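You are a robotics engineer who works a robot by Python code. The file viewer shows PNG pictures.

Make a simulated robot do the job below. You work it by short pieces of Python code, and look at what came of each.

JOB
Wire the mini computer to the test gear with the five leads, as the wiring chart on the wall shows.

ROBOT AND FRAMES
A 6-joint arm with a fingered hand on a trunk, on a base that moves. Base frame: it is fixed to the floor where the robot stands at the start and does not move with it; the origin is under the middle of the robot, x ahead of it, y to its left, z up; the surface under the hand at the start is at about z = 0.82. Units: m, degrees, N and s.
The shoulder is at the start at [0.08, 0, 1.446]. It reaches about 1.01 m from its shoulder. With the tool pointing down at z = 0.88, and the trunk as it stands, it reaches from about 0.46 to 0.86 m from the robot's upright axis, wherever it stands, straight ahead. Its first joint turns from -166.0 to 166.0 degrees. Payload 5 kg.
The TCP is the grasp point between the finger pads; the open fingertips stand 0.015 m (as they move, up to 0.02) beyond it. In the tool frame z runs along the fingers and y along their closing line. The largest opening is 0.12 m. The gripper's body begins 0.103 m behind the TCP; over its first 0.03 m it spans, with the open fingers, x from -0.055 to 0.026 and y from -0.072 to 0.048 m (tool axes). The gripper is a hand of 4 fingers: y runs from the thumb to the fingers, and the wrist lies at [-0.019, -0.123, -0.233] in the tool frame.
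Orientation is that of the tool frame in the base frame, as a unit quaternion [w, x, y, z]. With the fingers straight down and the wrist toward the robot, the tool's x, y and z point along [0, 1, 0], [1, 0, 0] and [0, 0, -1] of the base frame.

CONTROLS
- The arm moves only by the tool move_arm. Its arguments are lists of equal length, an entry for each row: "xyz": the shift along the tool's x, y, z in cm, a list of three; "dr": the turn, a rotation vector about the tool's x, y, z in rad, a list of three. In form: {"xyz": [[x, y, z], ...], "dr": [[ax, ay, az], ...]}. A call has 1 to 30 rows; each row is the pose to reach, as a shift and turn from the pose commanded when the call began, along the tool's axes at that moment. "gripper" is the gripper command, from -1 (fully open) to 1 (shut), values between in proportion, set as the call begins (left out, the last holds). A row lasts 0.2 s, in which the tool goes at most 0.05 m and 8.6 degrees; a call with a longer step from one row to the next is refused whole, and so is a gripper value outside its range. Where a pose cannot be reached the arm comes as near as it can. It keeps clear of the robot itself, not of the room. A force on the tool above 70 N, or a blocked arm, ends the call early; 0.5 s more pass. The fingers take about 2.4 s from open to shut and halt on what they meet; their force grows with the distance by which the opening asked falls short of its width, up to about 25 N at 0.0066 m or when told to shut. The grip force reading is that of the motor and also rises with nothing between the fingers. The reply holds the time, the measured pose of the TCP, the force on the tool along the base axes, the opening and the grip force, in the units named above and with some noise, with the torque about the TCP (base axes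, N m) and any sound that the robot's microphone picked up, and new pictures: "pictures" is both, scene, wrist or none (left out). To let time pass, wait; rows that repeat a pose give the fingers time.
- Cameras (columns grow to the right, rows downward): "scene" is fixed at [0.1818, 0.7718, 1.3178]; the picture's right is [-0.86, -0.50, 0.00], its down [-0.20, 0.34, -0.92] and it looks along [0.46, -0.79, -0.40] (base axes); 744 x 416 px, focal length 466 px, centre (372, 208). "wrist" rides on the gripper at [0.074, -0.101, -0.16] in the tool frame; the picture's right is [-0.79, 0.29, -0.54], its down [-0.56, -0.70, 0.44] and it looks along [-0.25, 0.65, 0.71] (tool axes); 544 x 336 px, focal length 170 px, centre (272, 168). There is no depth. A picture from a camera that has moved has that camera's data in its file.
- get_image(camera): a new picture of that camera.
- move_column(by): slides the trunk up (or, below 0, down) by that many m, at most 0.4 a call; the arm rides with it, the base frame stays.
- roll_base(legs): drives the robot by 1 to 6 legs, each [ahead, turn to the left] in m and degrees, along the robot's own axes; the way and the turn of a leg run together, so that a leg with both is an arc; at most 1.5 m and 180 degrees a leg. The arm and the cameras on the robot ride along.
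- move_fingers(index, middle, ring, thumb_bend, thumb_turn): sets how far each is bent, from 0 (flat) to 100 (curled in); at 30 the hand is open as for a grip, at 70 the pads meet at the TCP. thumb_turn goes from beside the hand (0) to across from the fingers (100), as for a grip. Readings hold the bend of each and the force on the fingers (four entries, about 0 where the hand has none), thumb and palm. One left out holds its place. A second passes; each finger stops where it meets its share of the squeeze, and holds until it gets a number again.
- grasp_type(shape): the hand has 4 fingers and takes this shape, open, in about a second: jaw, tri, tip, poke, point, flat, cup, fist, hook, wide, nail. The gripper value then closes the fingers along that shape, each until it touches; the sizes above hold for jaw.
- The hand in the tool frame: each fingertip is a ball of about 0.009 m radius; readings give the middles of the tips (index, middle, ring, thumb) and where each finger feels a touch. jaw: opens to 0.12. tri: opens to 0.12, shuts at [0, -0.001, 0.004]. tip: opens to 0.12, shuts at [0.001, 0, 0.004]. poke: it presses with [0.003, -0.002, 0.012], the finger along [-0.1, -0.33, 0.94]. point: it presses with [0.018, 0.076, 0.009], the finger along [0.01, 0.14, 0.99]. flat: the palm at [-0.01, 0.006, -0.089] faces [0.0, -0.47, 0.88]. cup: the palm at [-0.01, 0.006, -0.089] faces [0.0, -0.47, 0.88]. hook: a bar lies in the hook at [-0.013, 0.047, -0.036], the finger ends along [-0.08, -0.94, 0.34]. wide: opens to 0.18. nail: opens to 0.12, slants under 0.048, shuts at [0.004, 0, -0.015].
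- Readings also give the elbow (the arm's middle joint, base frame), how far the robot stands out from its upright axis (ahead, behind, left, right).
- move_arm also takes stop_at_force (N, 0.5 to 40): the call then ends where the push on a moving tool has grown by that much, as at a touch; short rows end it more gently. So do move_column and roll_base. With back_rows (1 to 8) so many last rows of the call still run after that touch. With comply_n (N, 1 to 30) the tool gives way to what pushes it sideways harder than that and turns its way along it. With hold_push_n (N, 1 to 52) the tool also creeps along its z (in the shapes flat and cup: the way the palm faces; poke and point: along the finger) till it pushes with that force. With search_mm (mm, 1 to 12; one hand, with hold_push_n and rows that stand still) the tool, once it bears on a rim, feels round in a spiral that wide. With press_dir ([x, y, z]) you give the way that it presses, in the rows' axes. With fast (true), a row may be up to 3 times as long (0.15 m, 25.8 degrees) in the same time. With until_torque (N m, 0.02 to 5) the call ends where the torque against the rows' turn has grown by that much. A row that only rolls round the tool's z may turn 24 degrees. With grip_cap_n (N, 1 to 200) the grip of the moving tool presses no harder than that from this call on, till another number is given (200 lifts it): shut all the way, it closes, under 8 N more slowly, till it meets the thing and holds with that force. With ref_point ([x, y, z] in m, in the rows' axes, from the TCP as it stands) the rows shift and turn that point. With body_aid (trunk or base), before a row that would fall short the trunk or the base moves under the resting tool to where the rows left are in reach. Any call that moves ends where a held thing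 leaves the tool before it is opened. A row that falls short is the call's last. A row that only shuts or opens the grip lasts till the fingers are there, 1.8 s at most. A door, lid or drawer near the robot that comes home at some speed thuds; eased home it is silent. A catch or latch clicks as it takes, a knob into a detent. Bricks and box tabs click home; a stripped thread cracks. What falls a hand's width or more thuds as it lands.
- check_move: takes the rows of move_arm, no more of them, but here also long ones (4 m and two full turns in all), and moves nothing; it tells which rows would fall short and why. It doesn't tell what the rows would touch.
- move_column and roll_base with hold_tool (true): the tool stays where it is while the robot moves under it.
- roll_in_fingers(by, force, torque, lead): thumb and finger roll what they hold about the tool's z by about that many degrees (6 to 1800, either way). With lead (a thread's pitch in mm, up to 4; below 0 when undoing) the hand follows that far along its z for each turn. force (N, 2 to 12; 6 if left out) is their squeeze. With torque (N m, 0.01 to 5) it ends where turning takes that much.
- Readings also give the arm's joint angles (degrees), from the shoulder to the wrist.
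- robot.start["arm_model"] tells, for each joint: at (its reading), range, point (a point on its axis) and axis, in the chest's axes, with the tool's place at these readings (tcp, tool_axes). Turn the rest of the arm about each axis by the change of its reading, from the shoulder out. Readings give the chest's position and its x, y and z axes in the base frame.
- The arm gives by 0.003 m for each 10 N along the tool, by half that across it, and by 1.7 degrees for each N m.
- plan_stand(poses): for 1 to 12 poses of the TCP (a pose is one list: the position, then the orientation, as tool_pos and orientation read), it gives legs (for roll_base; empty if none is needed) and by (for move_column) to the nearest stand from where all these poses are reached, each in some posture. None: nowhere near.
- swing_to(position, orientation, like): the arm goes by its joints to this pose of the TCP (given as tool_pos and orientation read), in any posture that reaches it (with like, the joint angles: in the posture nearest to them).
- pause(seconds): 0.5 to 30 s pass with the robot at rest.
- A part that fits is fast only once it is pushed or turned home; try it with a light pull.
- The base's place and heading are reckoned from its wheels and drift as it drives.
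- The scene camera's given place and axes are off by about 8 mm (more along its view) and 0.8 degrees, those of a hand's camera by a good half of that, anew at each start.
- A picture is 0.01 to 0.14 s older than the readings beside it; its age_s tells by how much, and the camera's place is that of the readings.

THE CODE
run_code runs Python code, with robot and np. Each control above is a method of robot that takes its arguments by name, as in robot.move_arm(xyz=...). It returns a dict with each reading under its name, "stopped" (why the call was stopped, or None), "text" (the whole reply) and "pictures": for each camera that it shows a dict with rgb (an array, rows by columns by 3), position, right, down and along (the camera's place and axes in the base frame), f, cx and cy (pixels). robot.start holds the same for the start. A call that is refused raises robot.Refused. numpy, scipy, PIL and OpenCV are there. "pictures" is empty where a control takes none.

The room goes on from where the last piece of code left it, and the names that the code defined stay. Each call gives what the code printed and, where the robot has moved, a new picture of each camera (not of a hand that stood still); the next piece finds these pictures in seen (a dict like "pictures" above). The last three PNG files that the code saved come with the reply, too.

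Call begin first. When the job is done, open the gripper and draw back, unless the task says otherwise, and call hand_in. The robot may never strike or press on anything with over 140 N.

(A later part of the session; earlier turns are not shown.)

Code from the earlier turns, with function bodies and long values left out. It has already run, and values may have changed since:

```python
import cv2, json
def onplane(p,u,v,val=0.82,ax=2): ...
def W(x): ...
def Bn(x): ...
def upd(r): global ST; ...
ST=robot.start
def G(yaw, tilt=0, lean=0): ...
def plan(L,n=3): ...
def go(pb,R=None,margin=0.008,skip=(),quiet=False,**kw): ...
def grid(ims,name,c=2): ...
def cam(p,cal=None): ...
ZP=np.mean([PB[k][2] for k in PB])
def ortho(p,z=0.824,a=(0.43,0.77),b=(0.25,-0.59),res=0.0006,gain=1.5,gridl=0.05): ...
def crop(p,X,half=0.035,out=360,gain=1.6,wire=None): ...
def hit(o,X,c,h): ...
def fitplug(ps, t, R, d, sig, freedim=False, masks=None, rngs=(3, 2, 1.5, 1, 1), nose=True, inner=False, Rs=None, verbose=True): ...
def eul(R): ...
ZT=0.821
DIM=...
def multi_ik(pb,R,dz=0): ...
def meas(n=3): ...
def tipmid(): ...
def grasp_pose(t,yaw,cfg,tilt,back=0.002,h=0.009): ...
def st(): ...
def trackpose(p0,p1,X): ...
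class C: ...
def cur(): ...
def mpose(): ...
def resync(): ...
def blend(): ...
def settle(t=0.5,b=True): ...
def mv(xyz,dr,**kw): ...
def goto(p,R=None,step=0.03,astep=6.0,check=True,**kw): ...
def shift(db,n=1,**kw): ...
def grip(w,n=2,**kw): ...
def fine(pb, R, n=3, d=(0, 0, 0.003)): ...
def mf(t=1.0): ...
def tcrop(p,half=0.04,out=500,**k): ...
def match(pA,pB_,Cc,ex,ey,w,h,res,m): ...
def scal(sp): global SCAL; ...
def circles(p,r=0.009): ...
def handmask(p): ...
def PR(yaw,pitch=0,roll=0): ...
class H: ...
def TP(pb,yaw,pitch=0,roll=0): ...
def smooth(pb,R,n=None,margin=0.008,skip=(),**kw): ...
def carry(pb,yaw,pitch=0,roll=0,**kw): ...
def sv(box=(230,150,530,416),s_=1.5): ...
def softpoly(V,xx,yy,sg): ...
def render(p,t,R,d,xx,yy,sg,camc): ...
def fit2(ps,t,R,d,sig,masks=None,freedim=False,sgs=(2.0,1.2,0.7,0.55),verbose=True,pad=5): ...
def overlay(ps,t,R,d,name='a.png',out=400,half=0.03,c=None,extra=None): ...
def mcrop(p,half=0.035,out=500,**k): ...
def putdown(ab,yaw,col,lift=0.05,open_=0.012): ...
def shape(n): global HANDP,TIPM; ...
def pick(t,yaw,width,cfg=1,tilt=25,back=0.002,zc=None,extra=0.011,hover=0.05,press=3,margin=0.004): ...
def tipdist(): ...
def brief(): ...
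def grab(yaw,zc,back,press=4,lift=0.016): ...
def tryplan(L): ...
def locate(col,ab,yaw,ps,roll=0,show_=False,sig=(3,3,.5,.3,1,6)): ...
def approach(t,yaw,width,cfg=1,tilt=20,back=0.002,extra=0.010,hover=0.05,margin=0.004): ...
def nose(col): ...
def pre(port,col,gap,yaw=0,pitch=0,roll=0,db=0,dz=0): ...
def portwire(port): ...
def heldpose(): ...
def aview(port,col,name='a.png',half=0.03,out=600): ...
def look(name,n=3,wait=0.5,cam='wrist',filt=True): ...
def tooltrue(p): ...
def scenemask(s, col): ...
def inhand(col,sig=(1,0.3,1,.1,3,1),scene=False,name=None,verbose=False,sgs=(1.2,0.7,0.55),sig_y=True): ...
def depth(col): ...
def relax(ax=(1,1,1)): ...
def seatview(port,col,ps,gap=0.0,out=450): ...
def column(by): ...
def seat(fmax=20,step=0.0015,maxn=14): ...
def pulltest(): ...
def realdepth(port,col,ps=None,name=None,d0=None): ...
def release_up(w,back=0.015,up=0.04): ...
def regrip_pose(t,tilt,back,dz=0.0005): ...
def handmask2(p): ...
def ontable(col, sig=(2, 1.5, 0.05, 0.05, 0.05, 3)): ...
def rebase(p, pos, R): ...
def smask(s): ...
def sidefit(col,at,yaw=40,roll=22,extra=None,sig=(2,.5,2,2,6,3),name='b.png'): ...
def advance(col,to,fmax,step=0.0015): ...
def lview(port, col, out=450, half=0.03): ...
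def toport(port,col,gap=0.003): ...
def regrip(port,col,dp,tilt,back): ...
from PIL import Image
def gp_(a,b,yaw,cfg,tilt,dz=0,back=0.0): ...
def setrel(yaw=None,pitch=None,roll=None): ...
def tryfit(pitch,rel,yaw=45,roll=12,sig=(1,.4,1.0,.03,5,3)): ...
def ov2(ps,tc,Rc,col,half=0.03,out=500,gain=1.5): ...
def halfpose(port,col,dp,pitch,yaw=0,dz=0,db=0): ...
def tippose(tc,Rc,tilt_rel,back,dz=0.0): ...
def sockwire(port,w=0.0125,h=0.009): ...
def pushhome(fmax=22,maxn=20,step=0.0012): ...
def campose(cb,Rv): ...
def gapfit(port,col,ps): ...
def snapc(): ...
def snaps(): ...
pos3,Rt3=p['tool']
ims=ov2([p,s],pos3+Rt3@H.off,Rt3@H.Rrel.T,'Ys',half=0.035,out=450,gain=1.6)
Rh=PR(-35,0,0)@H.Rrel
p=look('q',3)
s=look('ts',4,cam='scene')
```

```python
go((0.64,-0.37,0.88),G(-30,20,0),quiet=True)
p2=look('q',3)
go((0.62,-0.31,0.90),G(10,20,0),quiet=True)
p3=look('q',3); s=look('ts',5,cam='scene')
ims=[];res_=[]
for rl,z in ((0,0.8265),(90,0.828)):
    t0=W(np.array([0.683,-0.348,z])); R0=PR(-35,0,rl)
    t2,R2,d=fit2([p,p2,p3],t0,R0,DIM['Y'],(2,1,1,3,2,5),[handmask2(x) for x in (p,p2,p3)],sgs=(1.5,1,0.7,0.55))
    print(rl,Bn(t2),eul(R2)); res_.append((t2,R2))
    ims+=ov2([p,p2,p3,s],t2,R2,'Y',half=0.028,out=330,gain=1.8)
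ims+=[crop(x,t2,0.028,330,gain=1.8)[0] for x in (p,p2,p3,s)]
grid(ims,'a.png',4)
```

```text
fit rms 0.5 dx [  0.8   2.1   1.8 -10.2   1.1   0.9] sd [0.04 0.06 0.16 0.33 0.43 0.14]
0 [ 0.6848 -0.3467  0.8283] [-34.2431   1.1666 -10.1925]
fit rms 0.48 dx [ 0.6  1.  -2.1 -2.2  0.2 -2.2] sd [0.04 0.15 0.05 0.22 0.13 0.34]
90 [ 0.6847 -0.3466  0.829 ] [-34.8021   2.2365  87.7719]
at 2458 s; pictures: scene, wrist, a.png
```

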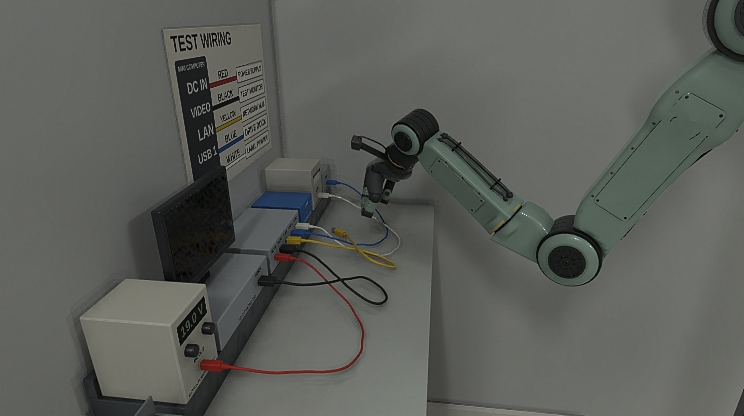

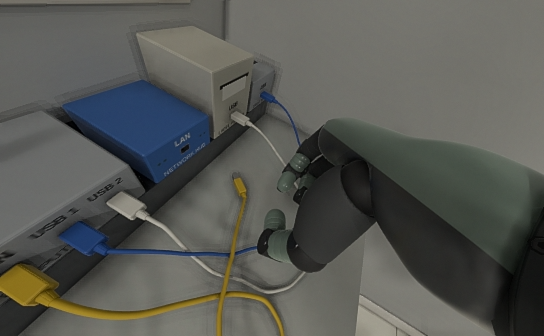

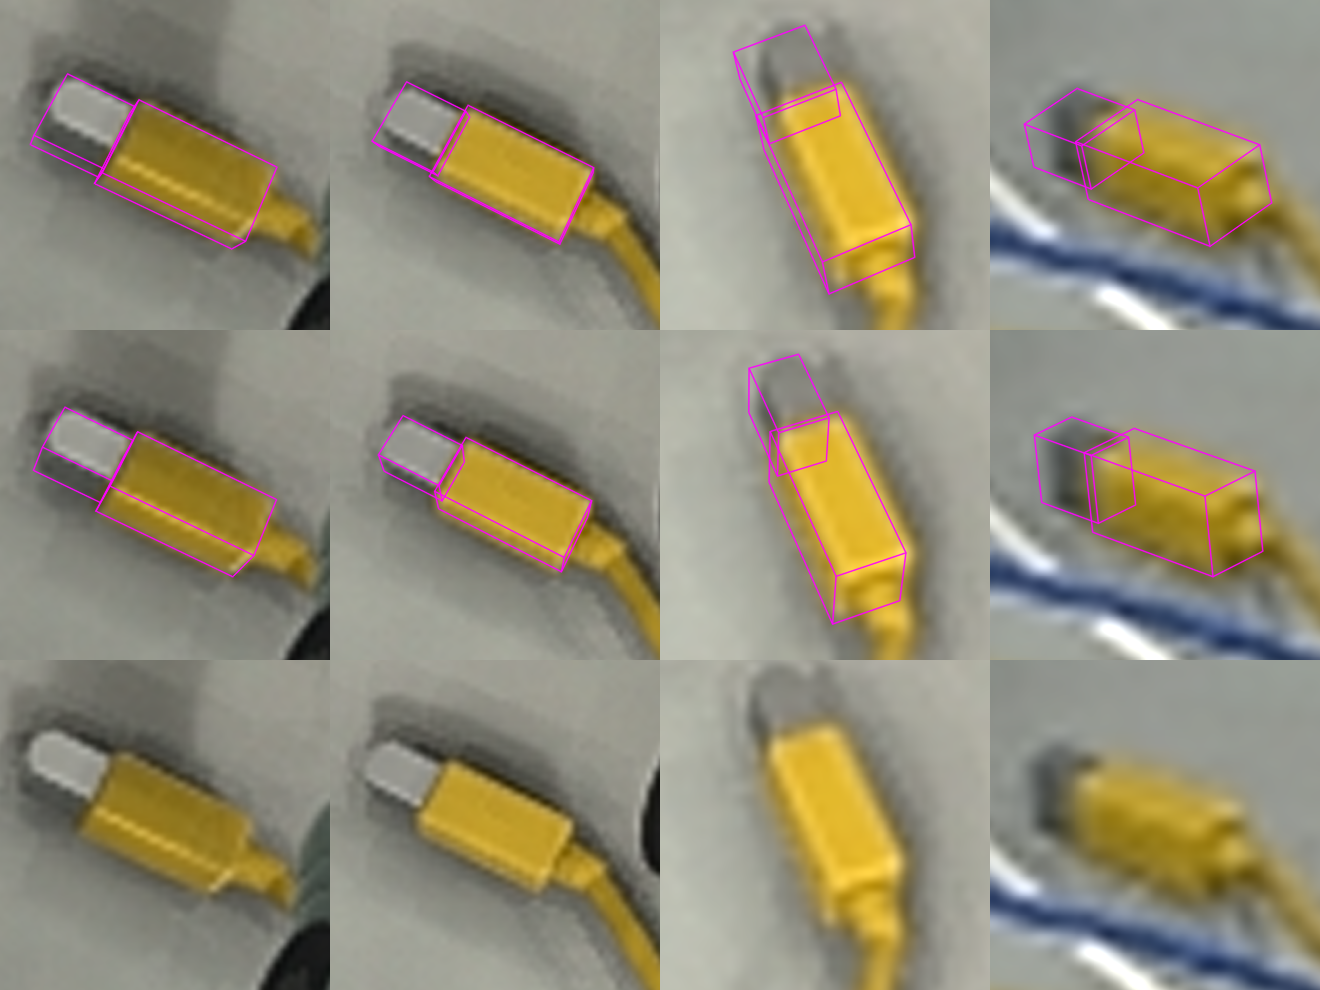

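```python
shape('tip'); grip(0.02,3)
cY=np.array([0.6847,-0.3466,ZT+0.0072]); yY=-34.8
tY=W(cY)
for tilt in (38,45):
    q,R=tippose(tY,PR(yY,0,0),tilt,0.005,dz=0.002)
    off=R.T@(tY-W(q)); Rrel=PR(yY,0,-90).T@R
    def hp(pb,y,pt,rl):
        Rh=PR(y,pt,rl)@Rrel; return Bn(W(np.array(pb))-Rh@off),Rh
    L=[(q,R),hp((0.67,-0.33,0.92),-15,0,-90),hp((0.66,-0.30,0.95),0,0,-50),hp((0.68,-0.30,0.94),0,0,0),hp((0.70,-0.316,ZP),0,0,0),hp((0.745,-0.316,ZP),0,0,0)]
    print(tilt); plan(L,7)
```

```text
38
[ 0.678 -0.343  0.833] [ -9.  26.   0.  76. -48. -85. 122.] err 0.0 [(-0.0, 'tips', 'table'), (0.007, 'thumb', 'table'), (0.014, 'index', 'table'), (0.016, 'curled', 'table'), (0.05, 'palm', 'table'), (0.052, 'thumb', 'rail'), (0.053, 'tips', 'rail')]
[ 0.662 -0.329  0.925] [ -5.  20.   0. 102. -36. -85.  92.] err 0.0 [(0.075, 'tips', 'low'), (0.078, 'thumb', 'low'), (0.086, 'tips', 'prn'), (0.086, 'tips', 'rail'), (0.092, 'tips', 'table'), (0.093, 'index', 'low'), (0.094, 'index', 'prn')]
[ 0.652 -0.304  0.953] [  13.   28.    0.  102.   14. -103.   86.] err 0.0 [(0.09, 'tips', 'low'), (0.098, 'index', 'low'), (0.102, 'index', 'prn'), (0.104, 'tips', 'prn'), (0.107, 'thumb', 'low'), (0.108, 'tips', 'rail'), (0.109, 'curled', 'table')]
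[ 0.672 -0.305  0.939] [  24.   39.    0.   64.   55. -104.   96.] err 0.0 [(0.042, 'arm', 'side'), (0.048, 'wrist', 'side'), (0.059, 'cam', 'side'), (0.068, 'index', 'table'), (0.068, 'tips', 'low'), (0.07, 'curled', 'table'), (0.07, 'palm', 'table')]
[ 0.692 -0.321  0.895] [ 23.  44.   0.  47.  53. -97.  87.] err 0.0 [(0.024, 'index', 'table'), (0.026, 'arm', 'side'), (0.026, 'curled', 'table'), (0.026, 'palm', 'table'), (0.032, 'wrist', 'side'), (0.043, 'cam', 'side'), (0.047, 'tips', 'rail')]
[ 0.737 -0.321  0.895] [ 21.  55.   0.  26.  53. -88.  80.] err 0.0 [(0.003, 'tips', 'low'), (0.003, 'tips', 'rail'), (0.009, 'index', 'rail'), (0.009, 'thumb', 'low'), (0.01, 'index', 'low'), (0.024, 'index', 'table'), (0.026, 'arm', 'side')]
45
[ 0.677 -0.342  0.833] [-10.  23.   0.  78. -52. -80. 128.] err 0.0 [(-0.0, 'tips', 'table'), (0.006, 'thumb', 'table'), (0.008, 'curled', 'table'), (0.013, 'index', 'table'), (0.037, 'palm', 'table'), (0.053, 'thumb', 'rail'), (0.053, 'tips', 'rail')]
[ 0.662 -0.329  0.924] [ -5.  17.   0. 104. -37. -78.  98.] err 0.0 [(0.075, 'tips', 'low'), (0.079, 'thumb', 'low'), (0.086, 'tips', 'prn'), (0.086, 'tips', 'rail'), (0.092, 'tips', 'table'), (0.094, 'thumb', 'rail'), (0.095, 'index', 'low')]
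[ 0.652 -0.303  0.953] [ 13.  24.   0. 106.  14. -97.  90.] err 0.0 [(0.09, 'tips', 'low'), (0.099, 'index', 'low'), (0.104, 'curled', 'table'), (0.104, 'index', 'prn'), (0.104, 'tips', 'prn'), (0.107, 'thumb', 'low'), (0.108, 'tips', 'rail')]
[ 0.672 -0.304  0.939] [  23.   34.    0.   73.   54. -100.  103.] err 0.0 [(0.063, 'arm', 'side'), (0.067, 'cam', 'side'), (0.068, 'index', 'table'), (0.068, 'tips', 'low'), (0.069, 'wrist', 'side'), (0.07, 'curled', 'table'), (0.07, 'palm', 'table')]
[ 0.692 -0.32   0.895] [ 23.  38.   0.  59.  53. -94.  95.] err 0.0 [(0.024, 'index', 'table'), (0.026, 'curled', 'table'), (0.026, 'palm', 'table'), (0.047, 'arm', 'side'), (0.047, 'tips', 'rail'), (0.048, 'tips', 'low'), (0.048, 'tips', 'table')]
[ 0.737 -0.32   0.895] [ 20.  45.   0.  46.  53. -88.  92.] err 0.0 [(0.003, 'tips', 'low'), (0.003, 'tips', 'rail'), (0.01, 'index', 'rail'), (0.01, 'thumb', 'low'), (0.012, 'index', 'low'), (0.024, 'index', 'table'), (0.026, 'curled', 'table')]
at 2462 s; pictures: scene, wrist
```

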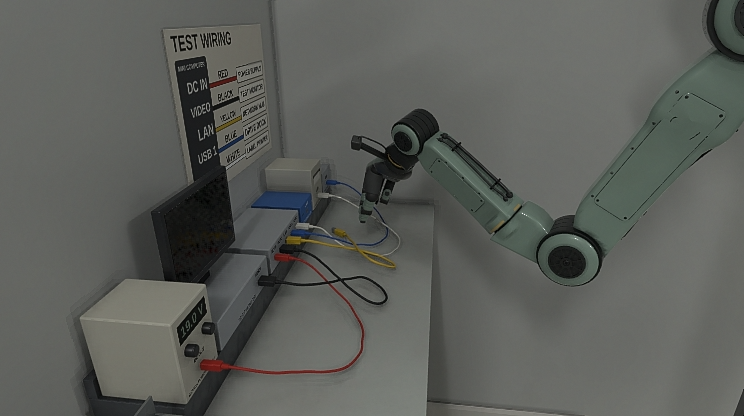

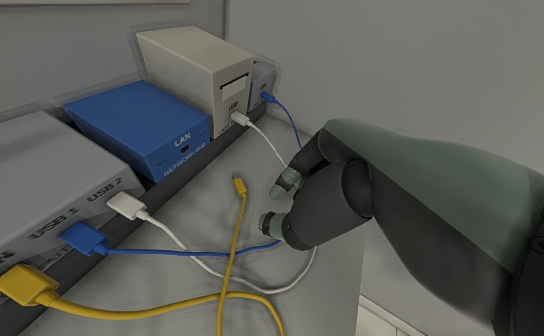

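```python
RY=PR(yY,0,0)
q,R=tippose(tY,RY,42,0.0055,dz=0.002)
go(q+np.array([-0.015,0.008,0.05]),R,quiet=True,margin=0.003)
pa=look('pa',2)
go(q+np.array([-0.003,0.002,0.016]),R,quiet=True,margin=0.002); settle(); print(mf())
fine(q+np.array([0,0,0.004]),R,2,d=(0,0,0.004))
f0=mf(); print(f0)
for i in range(10):
    shift((0,0,-0.0007),1); f=mf(); ff=ST['finger forces']; print(np.round(f,1),ff[0],ff[4],end=' | ')
    if f[2]-f0[2]>0.9: break
brief()
p=look('pa',2)
grid(ov2([pa,p],tY,RY,'Ys',half=0.035,out=500,gain=1.9),'a.png',2)
```

```text
[-0.0526 -0.1837  0.08  ]
[0.1913 0.0198 0.28  ]
[ 0.2 -0.1  1. ] 0.1 0.6 | [-0.2 -0.2  1.6] 0.1 1.7 | pB [ 0.6772 -0.342   0.8353] tipz 11.3 F [-0.2 -0.2  1.6] d 39.7 gf 0.0 ff 0.1 1.7 mid [ 0.2 -0.4  4.2]
at 2474 s; pictures: scene, wrist, a.png
```

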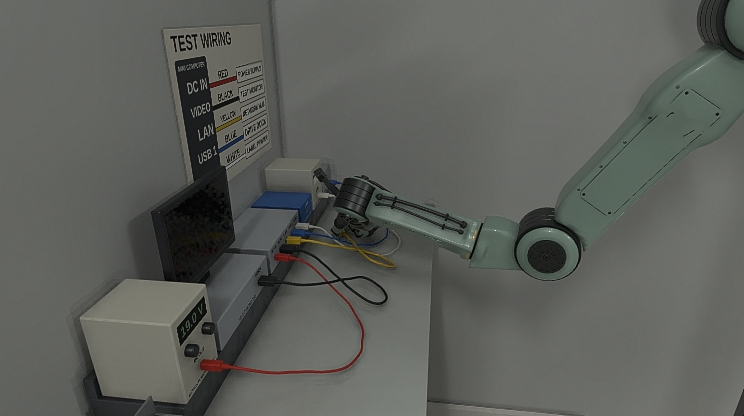

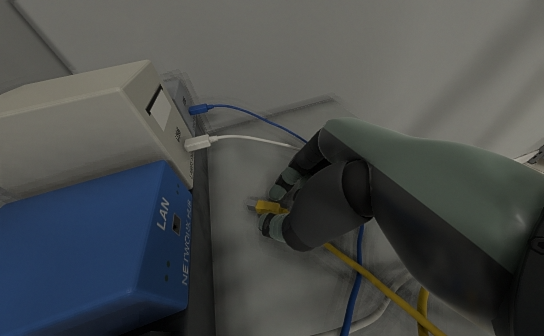

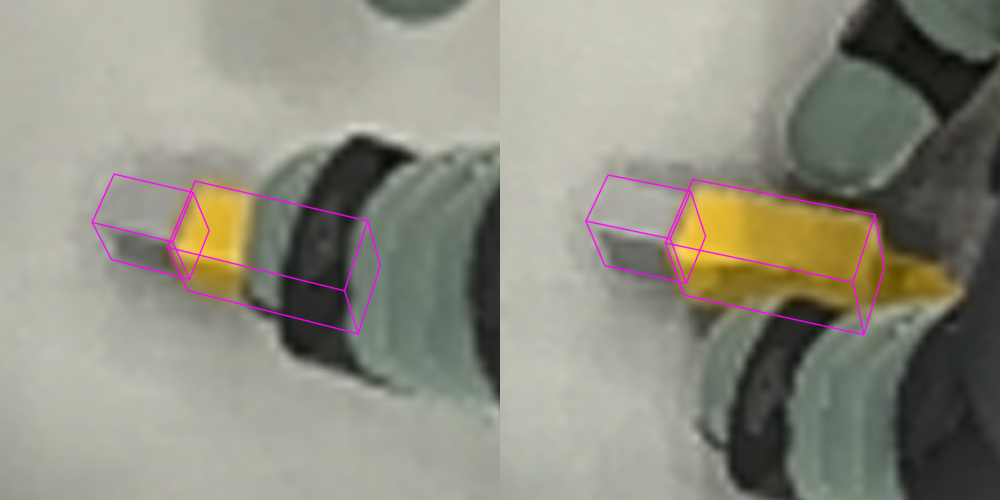

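```python
grip(0,6,grip_cap_n=6); print(mf()); brief()
grip(0,3,grip_cap_n=200); print(mf()); brief(); print(ST['touch'])
pa=look('pa'); pos3,Rt3=pa['tool']
H.off=Rt3.T@(tY-pos3); H.Rrel=PR(yY,0,-90).T@Rt3; H.ref=pa
print(H.off*1000,tipmid()*1000)
shift((0,0,0.008),3); brief()
shift((-0.003,0.002,0.025),5); settle(); brief(); print(ST['touch'])
pb2=look('pa'); pos3,Rt3=pb2['tool']
ims=ov2([pa],tY,PR(yY,0,-90),'Y',half=0.035,out=500,gain=1.9)+ov2([pb2],pos3+Rt3@H.off,Rt3@H.Rrel.T,'Y',half=0.035,out=500,gain=1.9)
grid(ims,'a.png',2)
```

```text
[ 0.0496 -0.171   0.55  ]
pB [ 0.6772 -0.342   0.8356] tipz 12.7 F [ 0.  -0.2  0.5] d 27.5 gf 2.5 ff 2.5 2.9 mid [ 0.9 -1.6  3.4]
[0.1302 0.0553 0.72  ]
pB [ 0.6772 -0.342   0.8356] tipz 12.8 F [0.1 0.1 0.7] d 26.5 gf 11.6 ff 10.2 11.1 mid [ 1.6 -2.3  3.8]
[[0.0022, 0.0056, 0.0056], None, None, [0.0005, -0.0084, 0.0042]]
[ 1.4912 -0.3798 11.3639] [ 1.6  -2.25  3.85]
pB [ 0.6773 -0.342   0.8437] tipz 21.3 F [ 0.6 -1.  -0.6] d 25.2 gf 11.5 ff 10.5 10.4 mid [ 2.2 -1.7  3.8]
pB [ 0.6741 -0.3403  0.8685] tipz 46.1 F [ 0.  -0.3  0.2] d 25.2 gf 10.9 ff 10.4 10.6 mid [ 2.2 -1.7  3.8]
[[0.0022, 0.0055, 0.0056], None, None, [0.0015, -0.0069, 0.0034]]
at 2482 s; pictures: scene, wrist, a.png
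```

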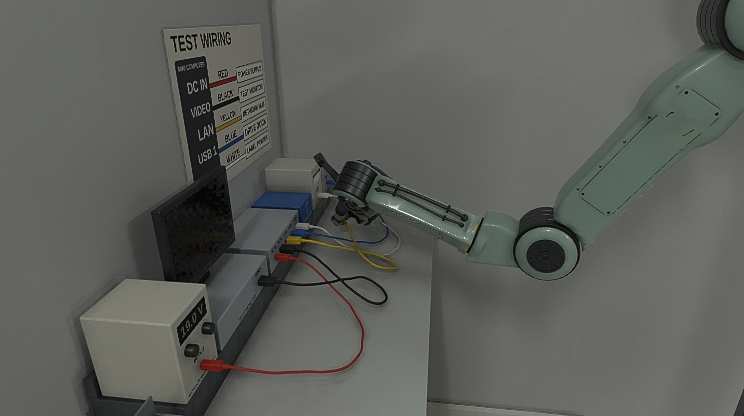

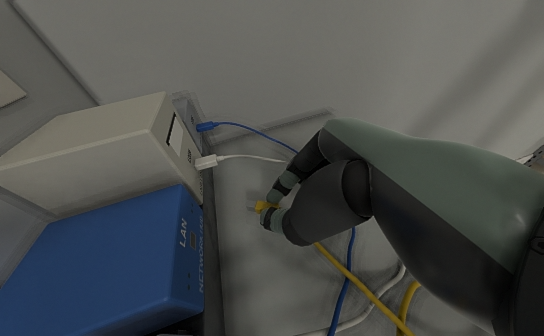

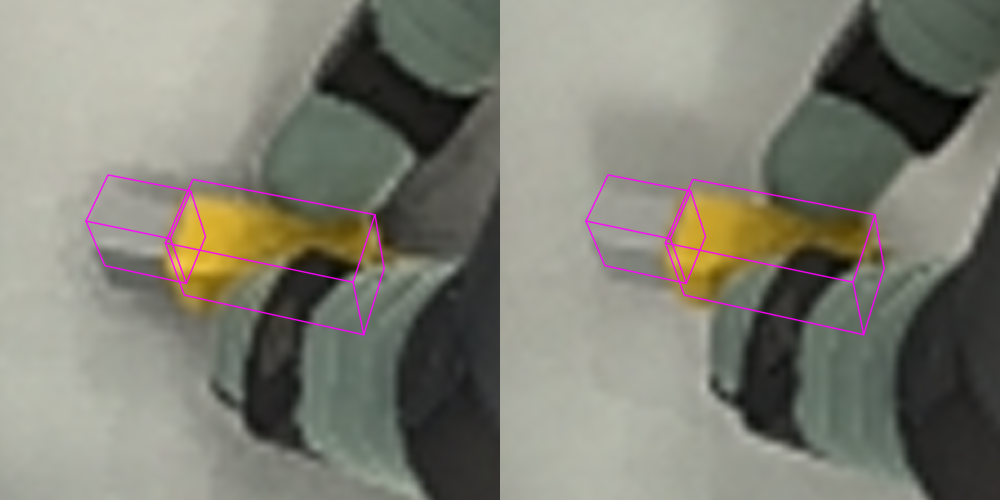

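```python
H.off=H.off+np.array([0.0003,-0.0014,0])
for pb,y,rl in (((0.67,-0.33,0.91),-15,-90),((0.665,-0.31,0.94),-5,-60),((0.67,-0.305,0.945),0,-30),((0.68,-0.305,0.945),0,0)):
    carry(pb,y,0,rl,margin=0.008); print(np.round(mf(),1),round(tipdist(),4),ST['finger_force'])
settle()
pw3=look('q',3); ps3=look('ts',8,cam='scene')
pos3,Rt3=pw3['tool']
tc=pos3+Rt3@H.off; Rc=Rt3@H.Rrel.T
print(eul(Rc)); brief(); print(ST['touch'])
ims=[crop(x,tc+Rc[:,0]*0.004,0.034,520,gain=1.7)[0] for x in (pw3,ps3)]
ims+=ov2([pw3,ps3],tc,Rc,'Y',half=0.034,out=520,gain=1.7)
grid(ims,'b.png',2)
```

```text
[-0.1 -0.1  0.1] 25.2 11.4
[-0.1  0.1 -0.3] 25.4 11.4
[0. 0. 0.] 25.3 10.9
[-0.2 -0.1 -0.2] 25.3 10.9
[-0.1803 -0.0113  0.1022]
pB [ 0.6711 -0.3123  0.943 ] tipz 123.5 F [ 0.1  0.2 -0.3] d 25.3 gf 11.6 ff 10.1 9.8 mid [ 0.7 -1.5  3.9]
[[0.0019, 0.0048, 0.0055], None, None, [0.0014, -0.0066, 0.0036]]
at 2498 s; pictures: scene, wrist, b.png
```

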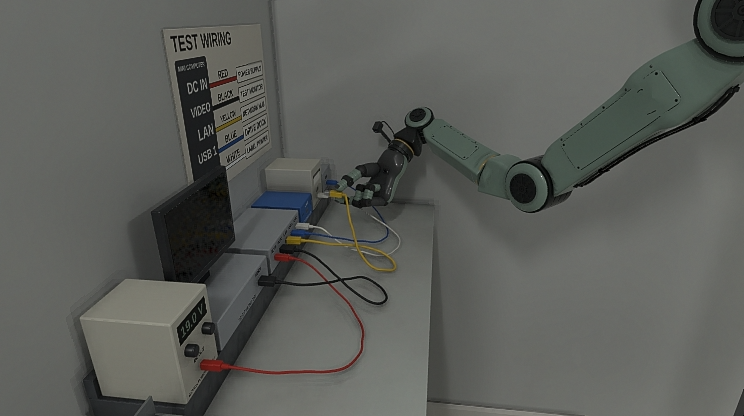

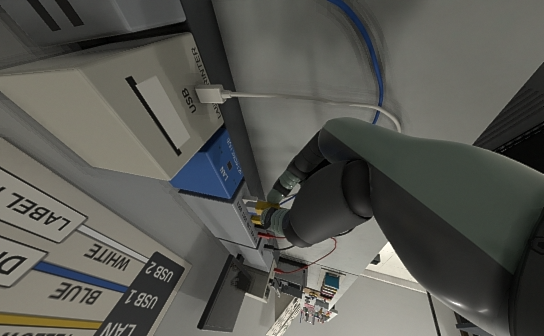

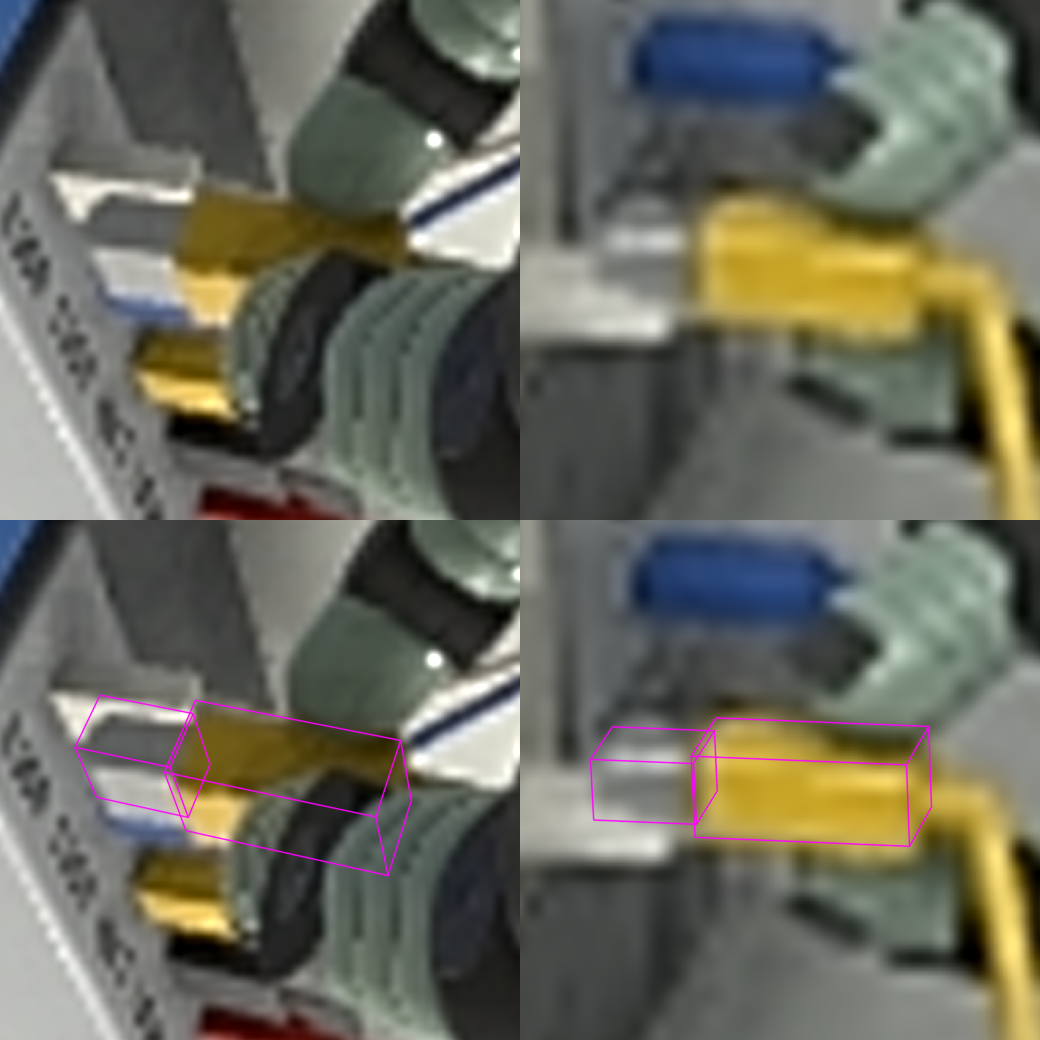

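```python
t2=tc+Rc@np.array([0,0,-0.0006]); R2=PR(0,4.5,0)
H.off=Rt3.T@(t2-pos3); H.Rrel=R2.T@Rt3
p_,R_=pre('hub','Y',0.028)
plan([(p_,R_),pre('hub','Y',-0.016)],8)
smooth(p_+np.array([0,0,0.02]),R_,margin=0.008); print(mf())
smooth(p_,R_,margin=0.008); settle(); print(mf())
pw3=look('q',3); ps3=look('ts',8,cam='scene')
pos3,Rt3=pw3['tool']
tc=pos3+Rt3@H.off; Rc=Rt3@H.Rrel.T
print(eul(Rc)); brief(); print(ST['touch'])
ims=[crop(x,tc+Rc[:,0]*0.004,0.034,520,gain=1.7)[0] for x in (pw3,ps3)]
ims+=ov2([pw3,ps3],tc,Rc,'Y',half=0.034,out=520,gain=1.7)
grid(ims,'b.png',2)
```

```text
[ 0.689 -0.323  0.895] [ 23.  42.   0.  54.  50. -98.  95.] err 0.0 [(0.027, 'index', 'table'), (0.03, 'curled', 'table'), (0.031, 'palm', 'table'), (0.035, 'arm', 'side'), (0.042, 'wrist', 'side'), (0.045, 'cam', 'side'), (0.048, 'tips', 'table'), (0.05, 'tips', 'low')]
[ 0.733 -0.323  0.895] [ 20.  49.   0.  39.  50. -91.  91.] err 0.0 [(0.006, 'tips', 'low'), (0.007, 'tips', 'rail'), (0.012, 'thumb', 'low'), (0.015, 'index', 'rail'), (0.017, 'index', 'low'), (0.027, 'index', 'table'), (0.03, 'curled', 'table'), (0.031, 'palm', 'table')]
[ 0.1289  0.2391 -0.17  ]
[-0.2131  0.14    0.05  ]
[ 0.1286 -0.1066 -0.2724]
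pB [ 0.6896 -0.3228  0.8957] tipz 75.8 F [ 0.5 -0.1 -0. ] d 25.1 gf 11.0 ff 11.1 11.1 mid [ 0.8 -1.4  4.1]
[[0.0016, 0.0048, 0.0054], None, None, [-0.0001, -0.0068, 0.0038]]
at 2505 s; pictures: scene, wrist, b.png
```

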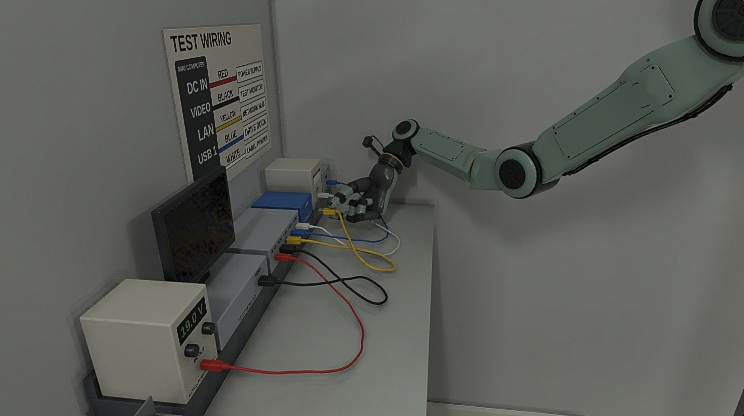

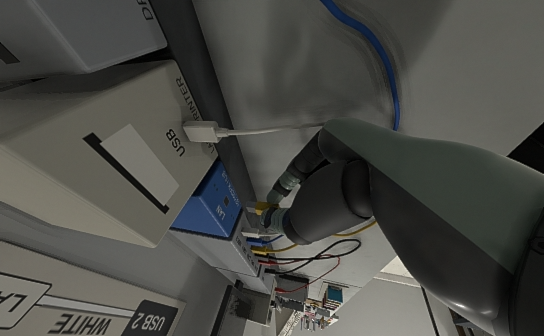

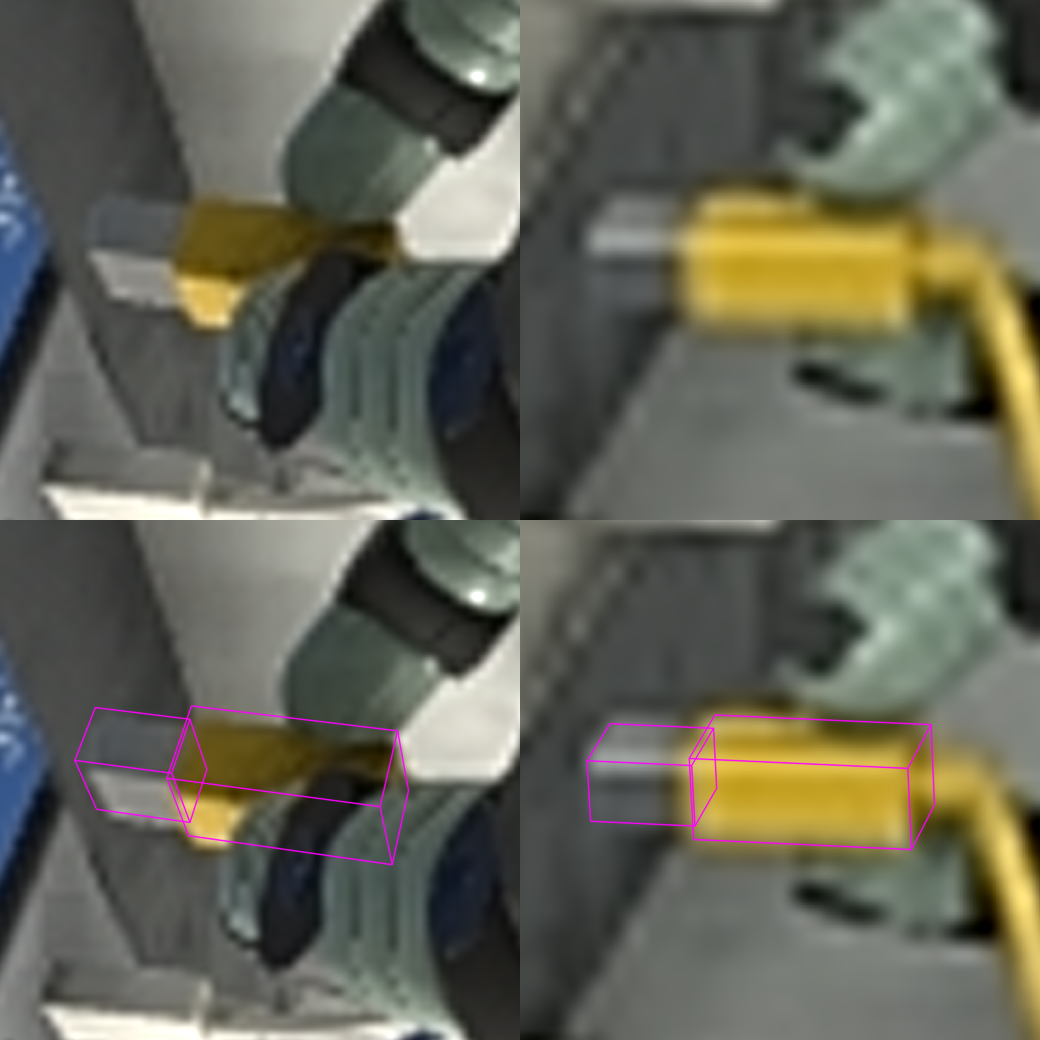

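```python
ims=[];res_=[]
t0=tc+Rc@np.array([0,0.0015,0.0008])
t2,R2,d=fit2([pw3,ps3],t0,Rc,DIM['Y'],(1,1,1,3,1.5,2),[handmask2(pw3),smask(ps3)],sgs=(1.2,1,0.7,0.55))
print(Rc.T@(t2-tc)*1000,eul(R2)); res_.append((t2,R2))
ims+=ov2([pw3,ps3],t2,R2,'Y',half=0.03,out=500,gain=1.9)
ims+=ov2([pw3,ps3],t0,Rc,'Y',half=0.03,out=500,gain=1.9)
grid(ims,'b.png',2)
```

```text
fit rms 0.66 dx [-0.1 -0.9 -0.   0.6  0.9  1.9] sd [0.07 0.11 0.05 0.56 0.24 0.43]
[-0.149   0.6411  0.7712] [2.0196 0.791  0.3295]
at 2505 s; pictures: b.png
```

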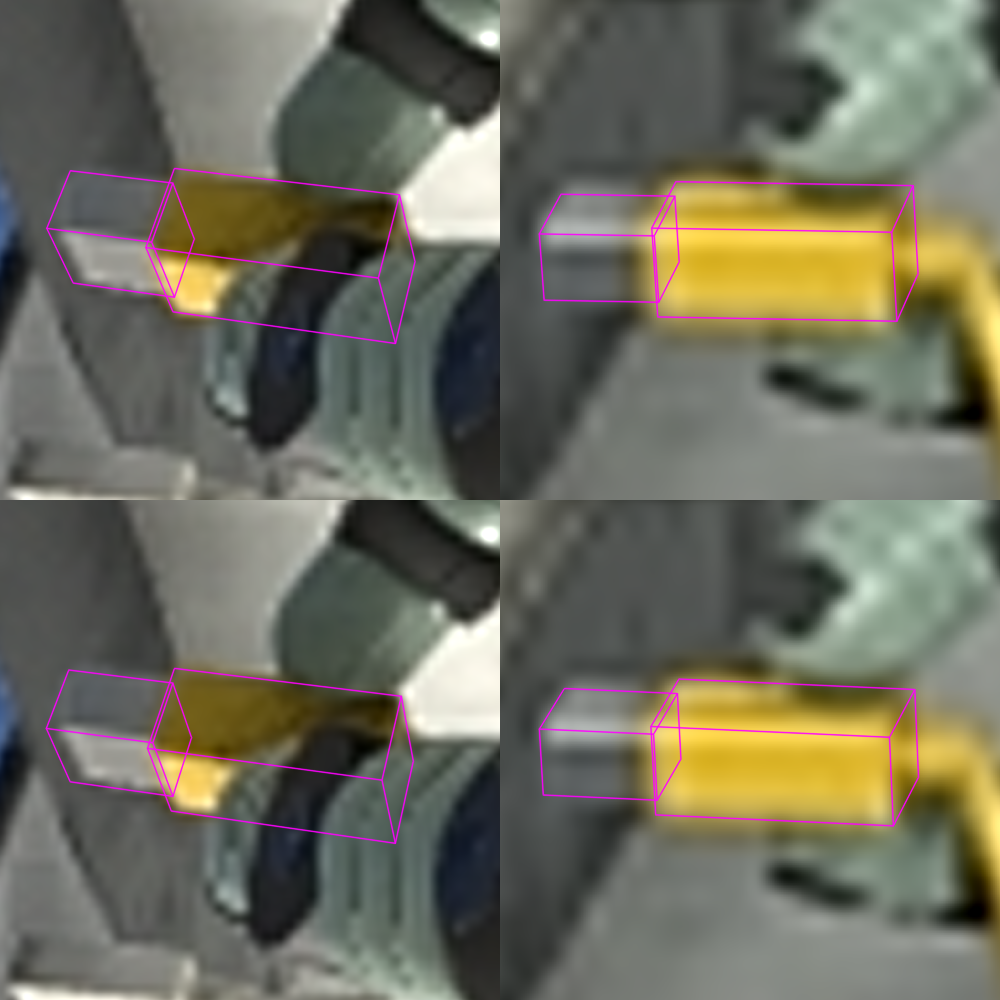

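```python
t2,R2=res_[0]
H.off=Rt3.T@(t2-pos3); H.Rrel=R2.T@Rt3; H.ref=pw3
p_,R_=pre('hub','Y',0.012); smooth(p_,R_,margin=0.004); settle()
ims=lview('hub','Y',out=450)
ims+=toport('hub','Y')
ims=[cv2.resize(np.asarray(i),(450,450)) for i in ims]
grid(ims,'lv.png',2); print(mf())
```

```text
hand says depth -10.8
pB [ 0.7162 -0.3235  0.8944] tipz 74.6 F [-0.7  0.1 -0.8] d 25.1 gf 10.4 ff 11.0 10.9 mid [ 0.8 -1.4  4.1]
[-0.1908  0.1418 -0.17  ]
at 2516 s; pictures: scene, wrist, lv.png
```

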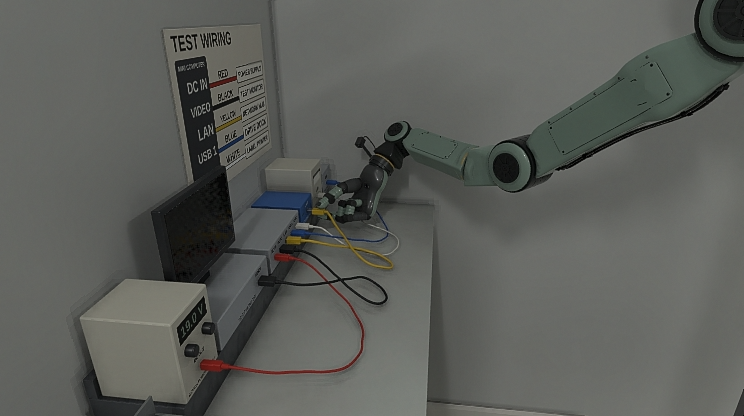

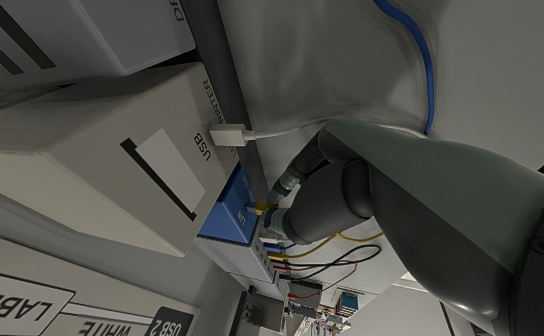

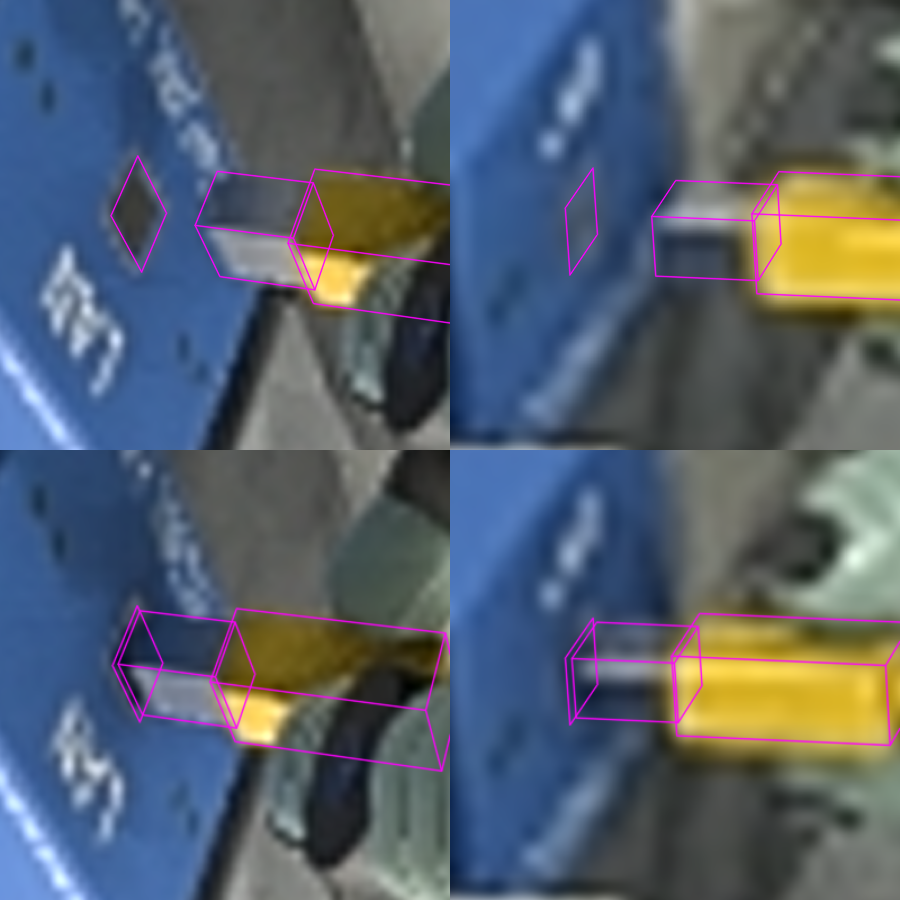

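```python
shift((0,-0.0007,0.0002),1)
advance('Y',5.5,4.5)
ims=lview('hub','Y',out=450)
print(mf()); brief(); print(ST['touch'])
grid(ims,'lv.png',2)
```

```text
[(1.0, (-0.5, 0.2, -0.5)), (2.5, (-0.5, -0.1, -0.2)), (4.0, (-1.3, 0.0, 0.0)), (5.5, (-0.9, 0.2, -0.5))]
hand says depth 4.7
[-0.1393  0.0023  0.27  ]
pB [ 0.7227 -0.3246  0.8947] tipz 73.1 F [-0.1  0.   0.3] d 15.0 gf 25.7 ff 0.0 0.0 mid [-1.8  0.4  3.8]
Traceback (most recent call last):
  File "code235", line 4, in <module>
    print(mf()); brief(); print(ST['touch'])
                                ~~^^^^^^^^^
KeyError: 'touch'
at 2522 s; pictures: scene, wrist
```

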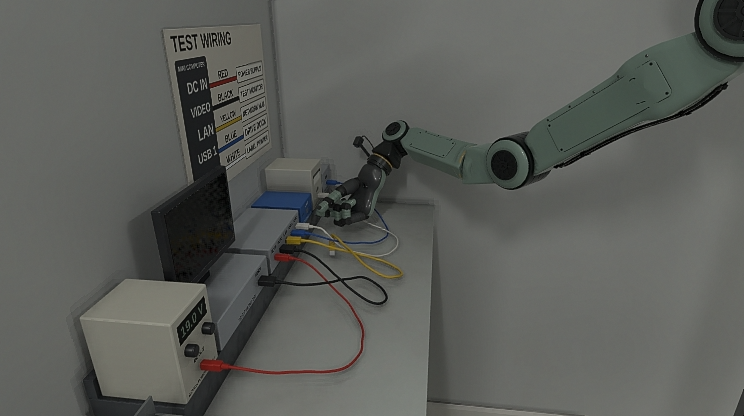

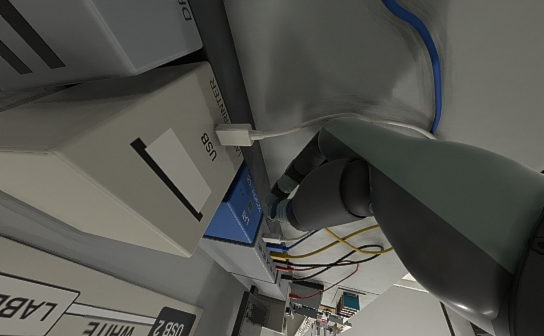

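```python
shift((-0.025,0,0),3)
shift((-0.01,0.005,0.055),4); print(mf())
carry((0.665,-0.31,0.97),-5,0,-45,margin=0.008)
go((0.63,-0.30,0.99),G(0,25,0),quiet=True)
grip(0.02,3)
p=look('q',3)
go((0.60,-0.24,0.94),G(15,22,0),quiet=True)
p2=look('q',3)
Image.fromarray(np.hstack([ortho(x,ZT+0.005,(0.50,0.78),(-0.08,-0.40),0.0005) for x in (p,p2)])).save('o.png')
```

```text
>> stopped in row 2: the held thing left the tool; the commanded pose is now the measured one
[-0.1334  0.097   0.06  ]
at 2537 s; pictures: scene, wrist, o.png
```

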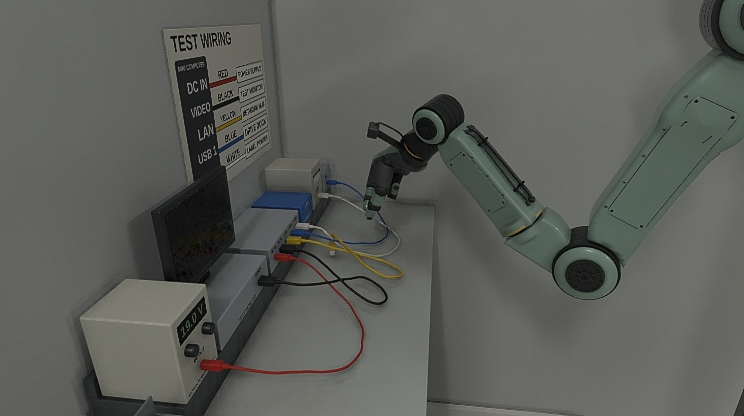

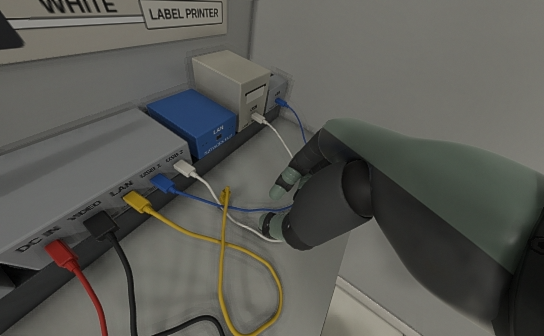

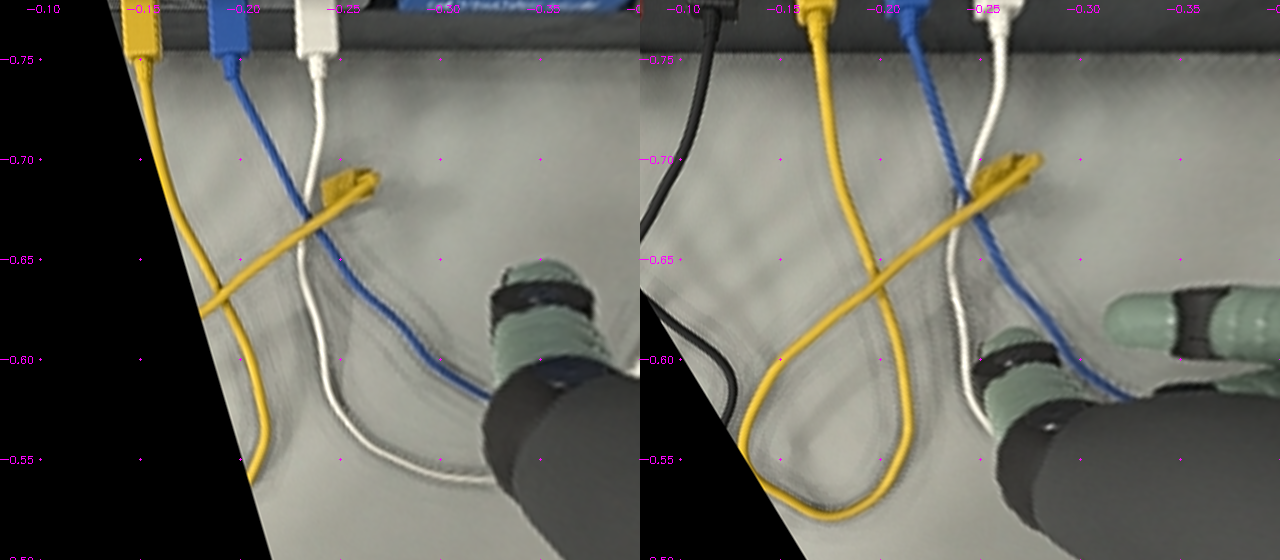

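```python
go((0.63,-0.33,0.92),G(-25,25,0),quiet=True)
p3=look('q',3)
go((0.665,-0.33,0.90),G(75,15,0),quiet=True)
p4=look('q',3); s=look('ts',6,cam='scene')
X=W(np.array([0.675,-0.243,0.85]))
grid([crop(x,X,0.045,400,gain=1.8)[0] for x in (p,p2,p3,p4,s)],'a.png',3)
for x in (p,p2,p3,p4): print(Bn(cam(x)[0]))
```

```text
[ 0.631  -0.2036  1.1646]
[ 0.5813 -0.1439  1.1117]
[ 0.6732 -0.2408  1.0949]
[ 0.5784 -0.2751  1.0711]
at 2545 s; pictures: scene, wrist, a.png
```

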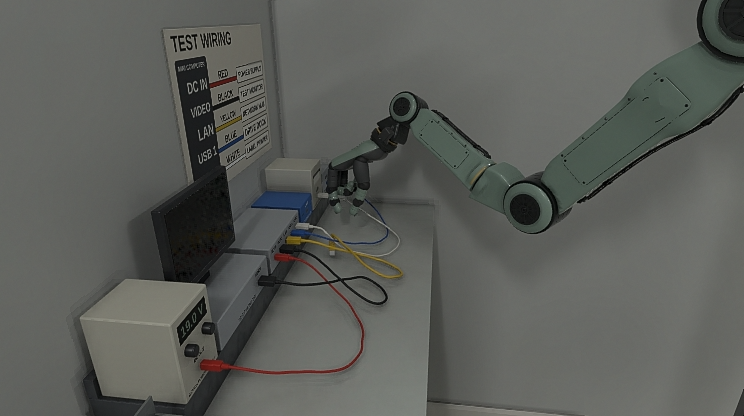

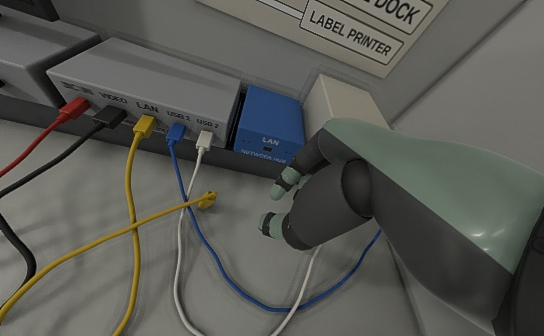

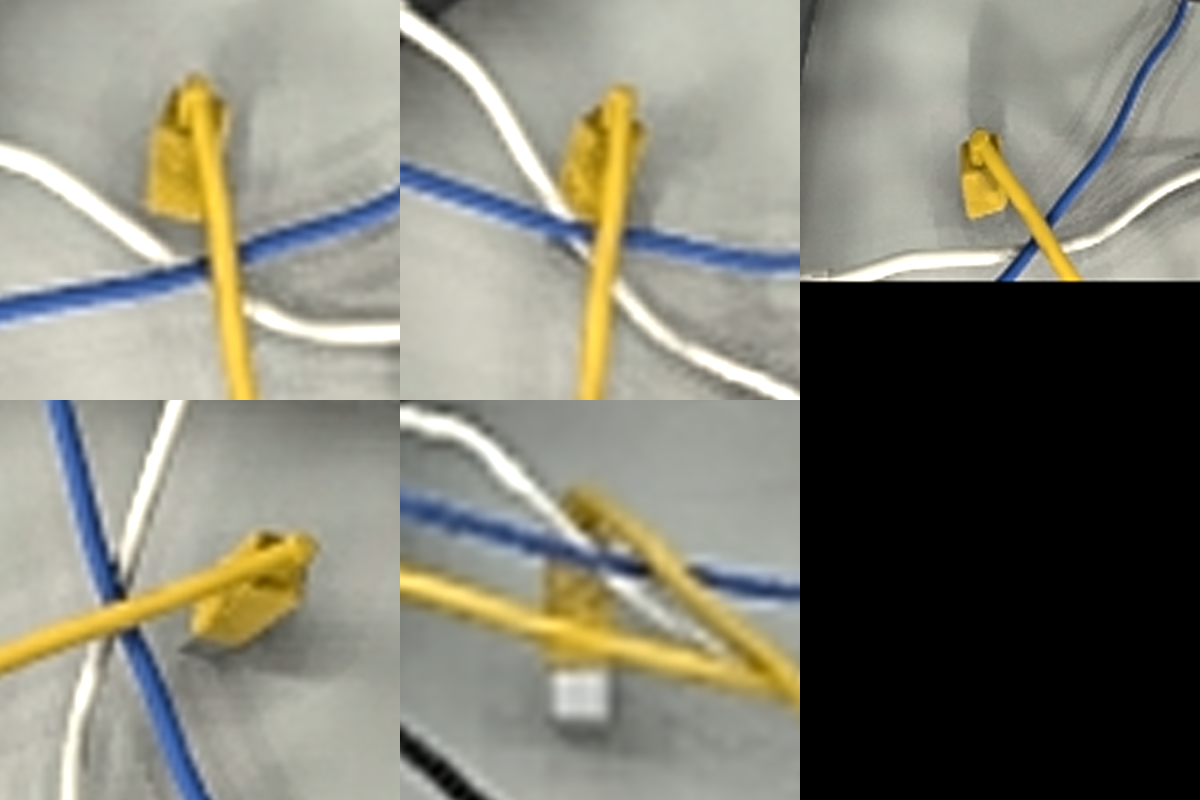

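```python
def ray(x,u,v):
    o=Bn(cam(x)[0]); q=Bn(W(onplane(x,u,v,0.83))) if False else None
    return o
ims=[];res_=[]
PS=[p,p2,p3,p4,s]
for rl in (0,90):
    # nose toward +b and down
    R0=PR(90,-65,rl); t0=W(np.array([0.679,-0.247,0.848]))
    t2,R2,d=fit2(PS,t0,R0,DIM['Y'],(3,3,3,10,8,8),None,sgs=(2.5,1.5,1,0.7))
    print(rl,Bn(t2),'axis',Bn(R2[:,0]).round(2),'wide dir',Bn(R2[:,1]).round(2)); res_.append((t2,R2))
    ims+=ov2(PS,t2,R2,'Y',half=0.032,out=280,gain=1.7)
grid(ims,'a.png',5)
```

```text
fit rms 0.59 dx [-0.3 -1.7 -3.8 -8.8 -0.   2.8] sd [0.13 0.04 0.07 0.41 0.2  0.15]
0 [ 0.6807 -0.2506  0.8467] axis [-0.05  0.42 -0.91] wide dir [-0.99 -0.16 -0.02]
fit rms 0.6 dx [ 0.7 -4.4  2.4 -6.6  6.9 -5.7] sd [0.15 0.07 0.04 0.37 0.18 0.24]
90 [ 0.6814 -0.2507  0.8455] axis [-0.11  0.32 -0.94] wide dir [-0.12  0.93  0.33]
at 2545 s; pictures: a.png
```

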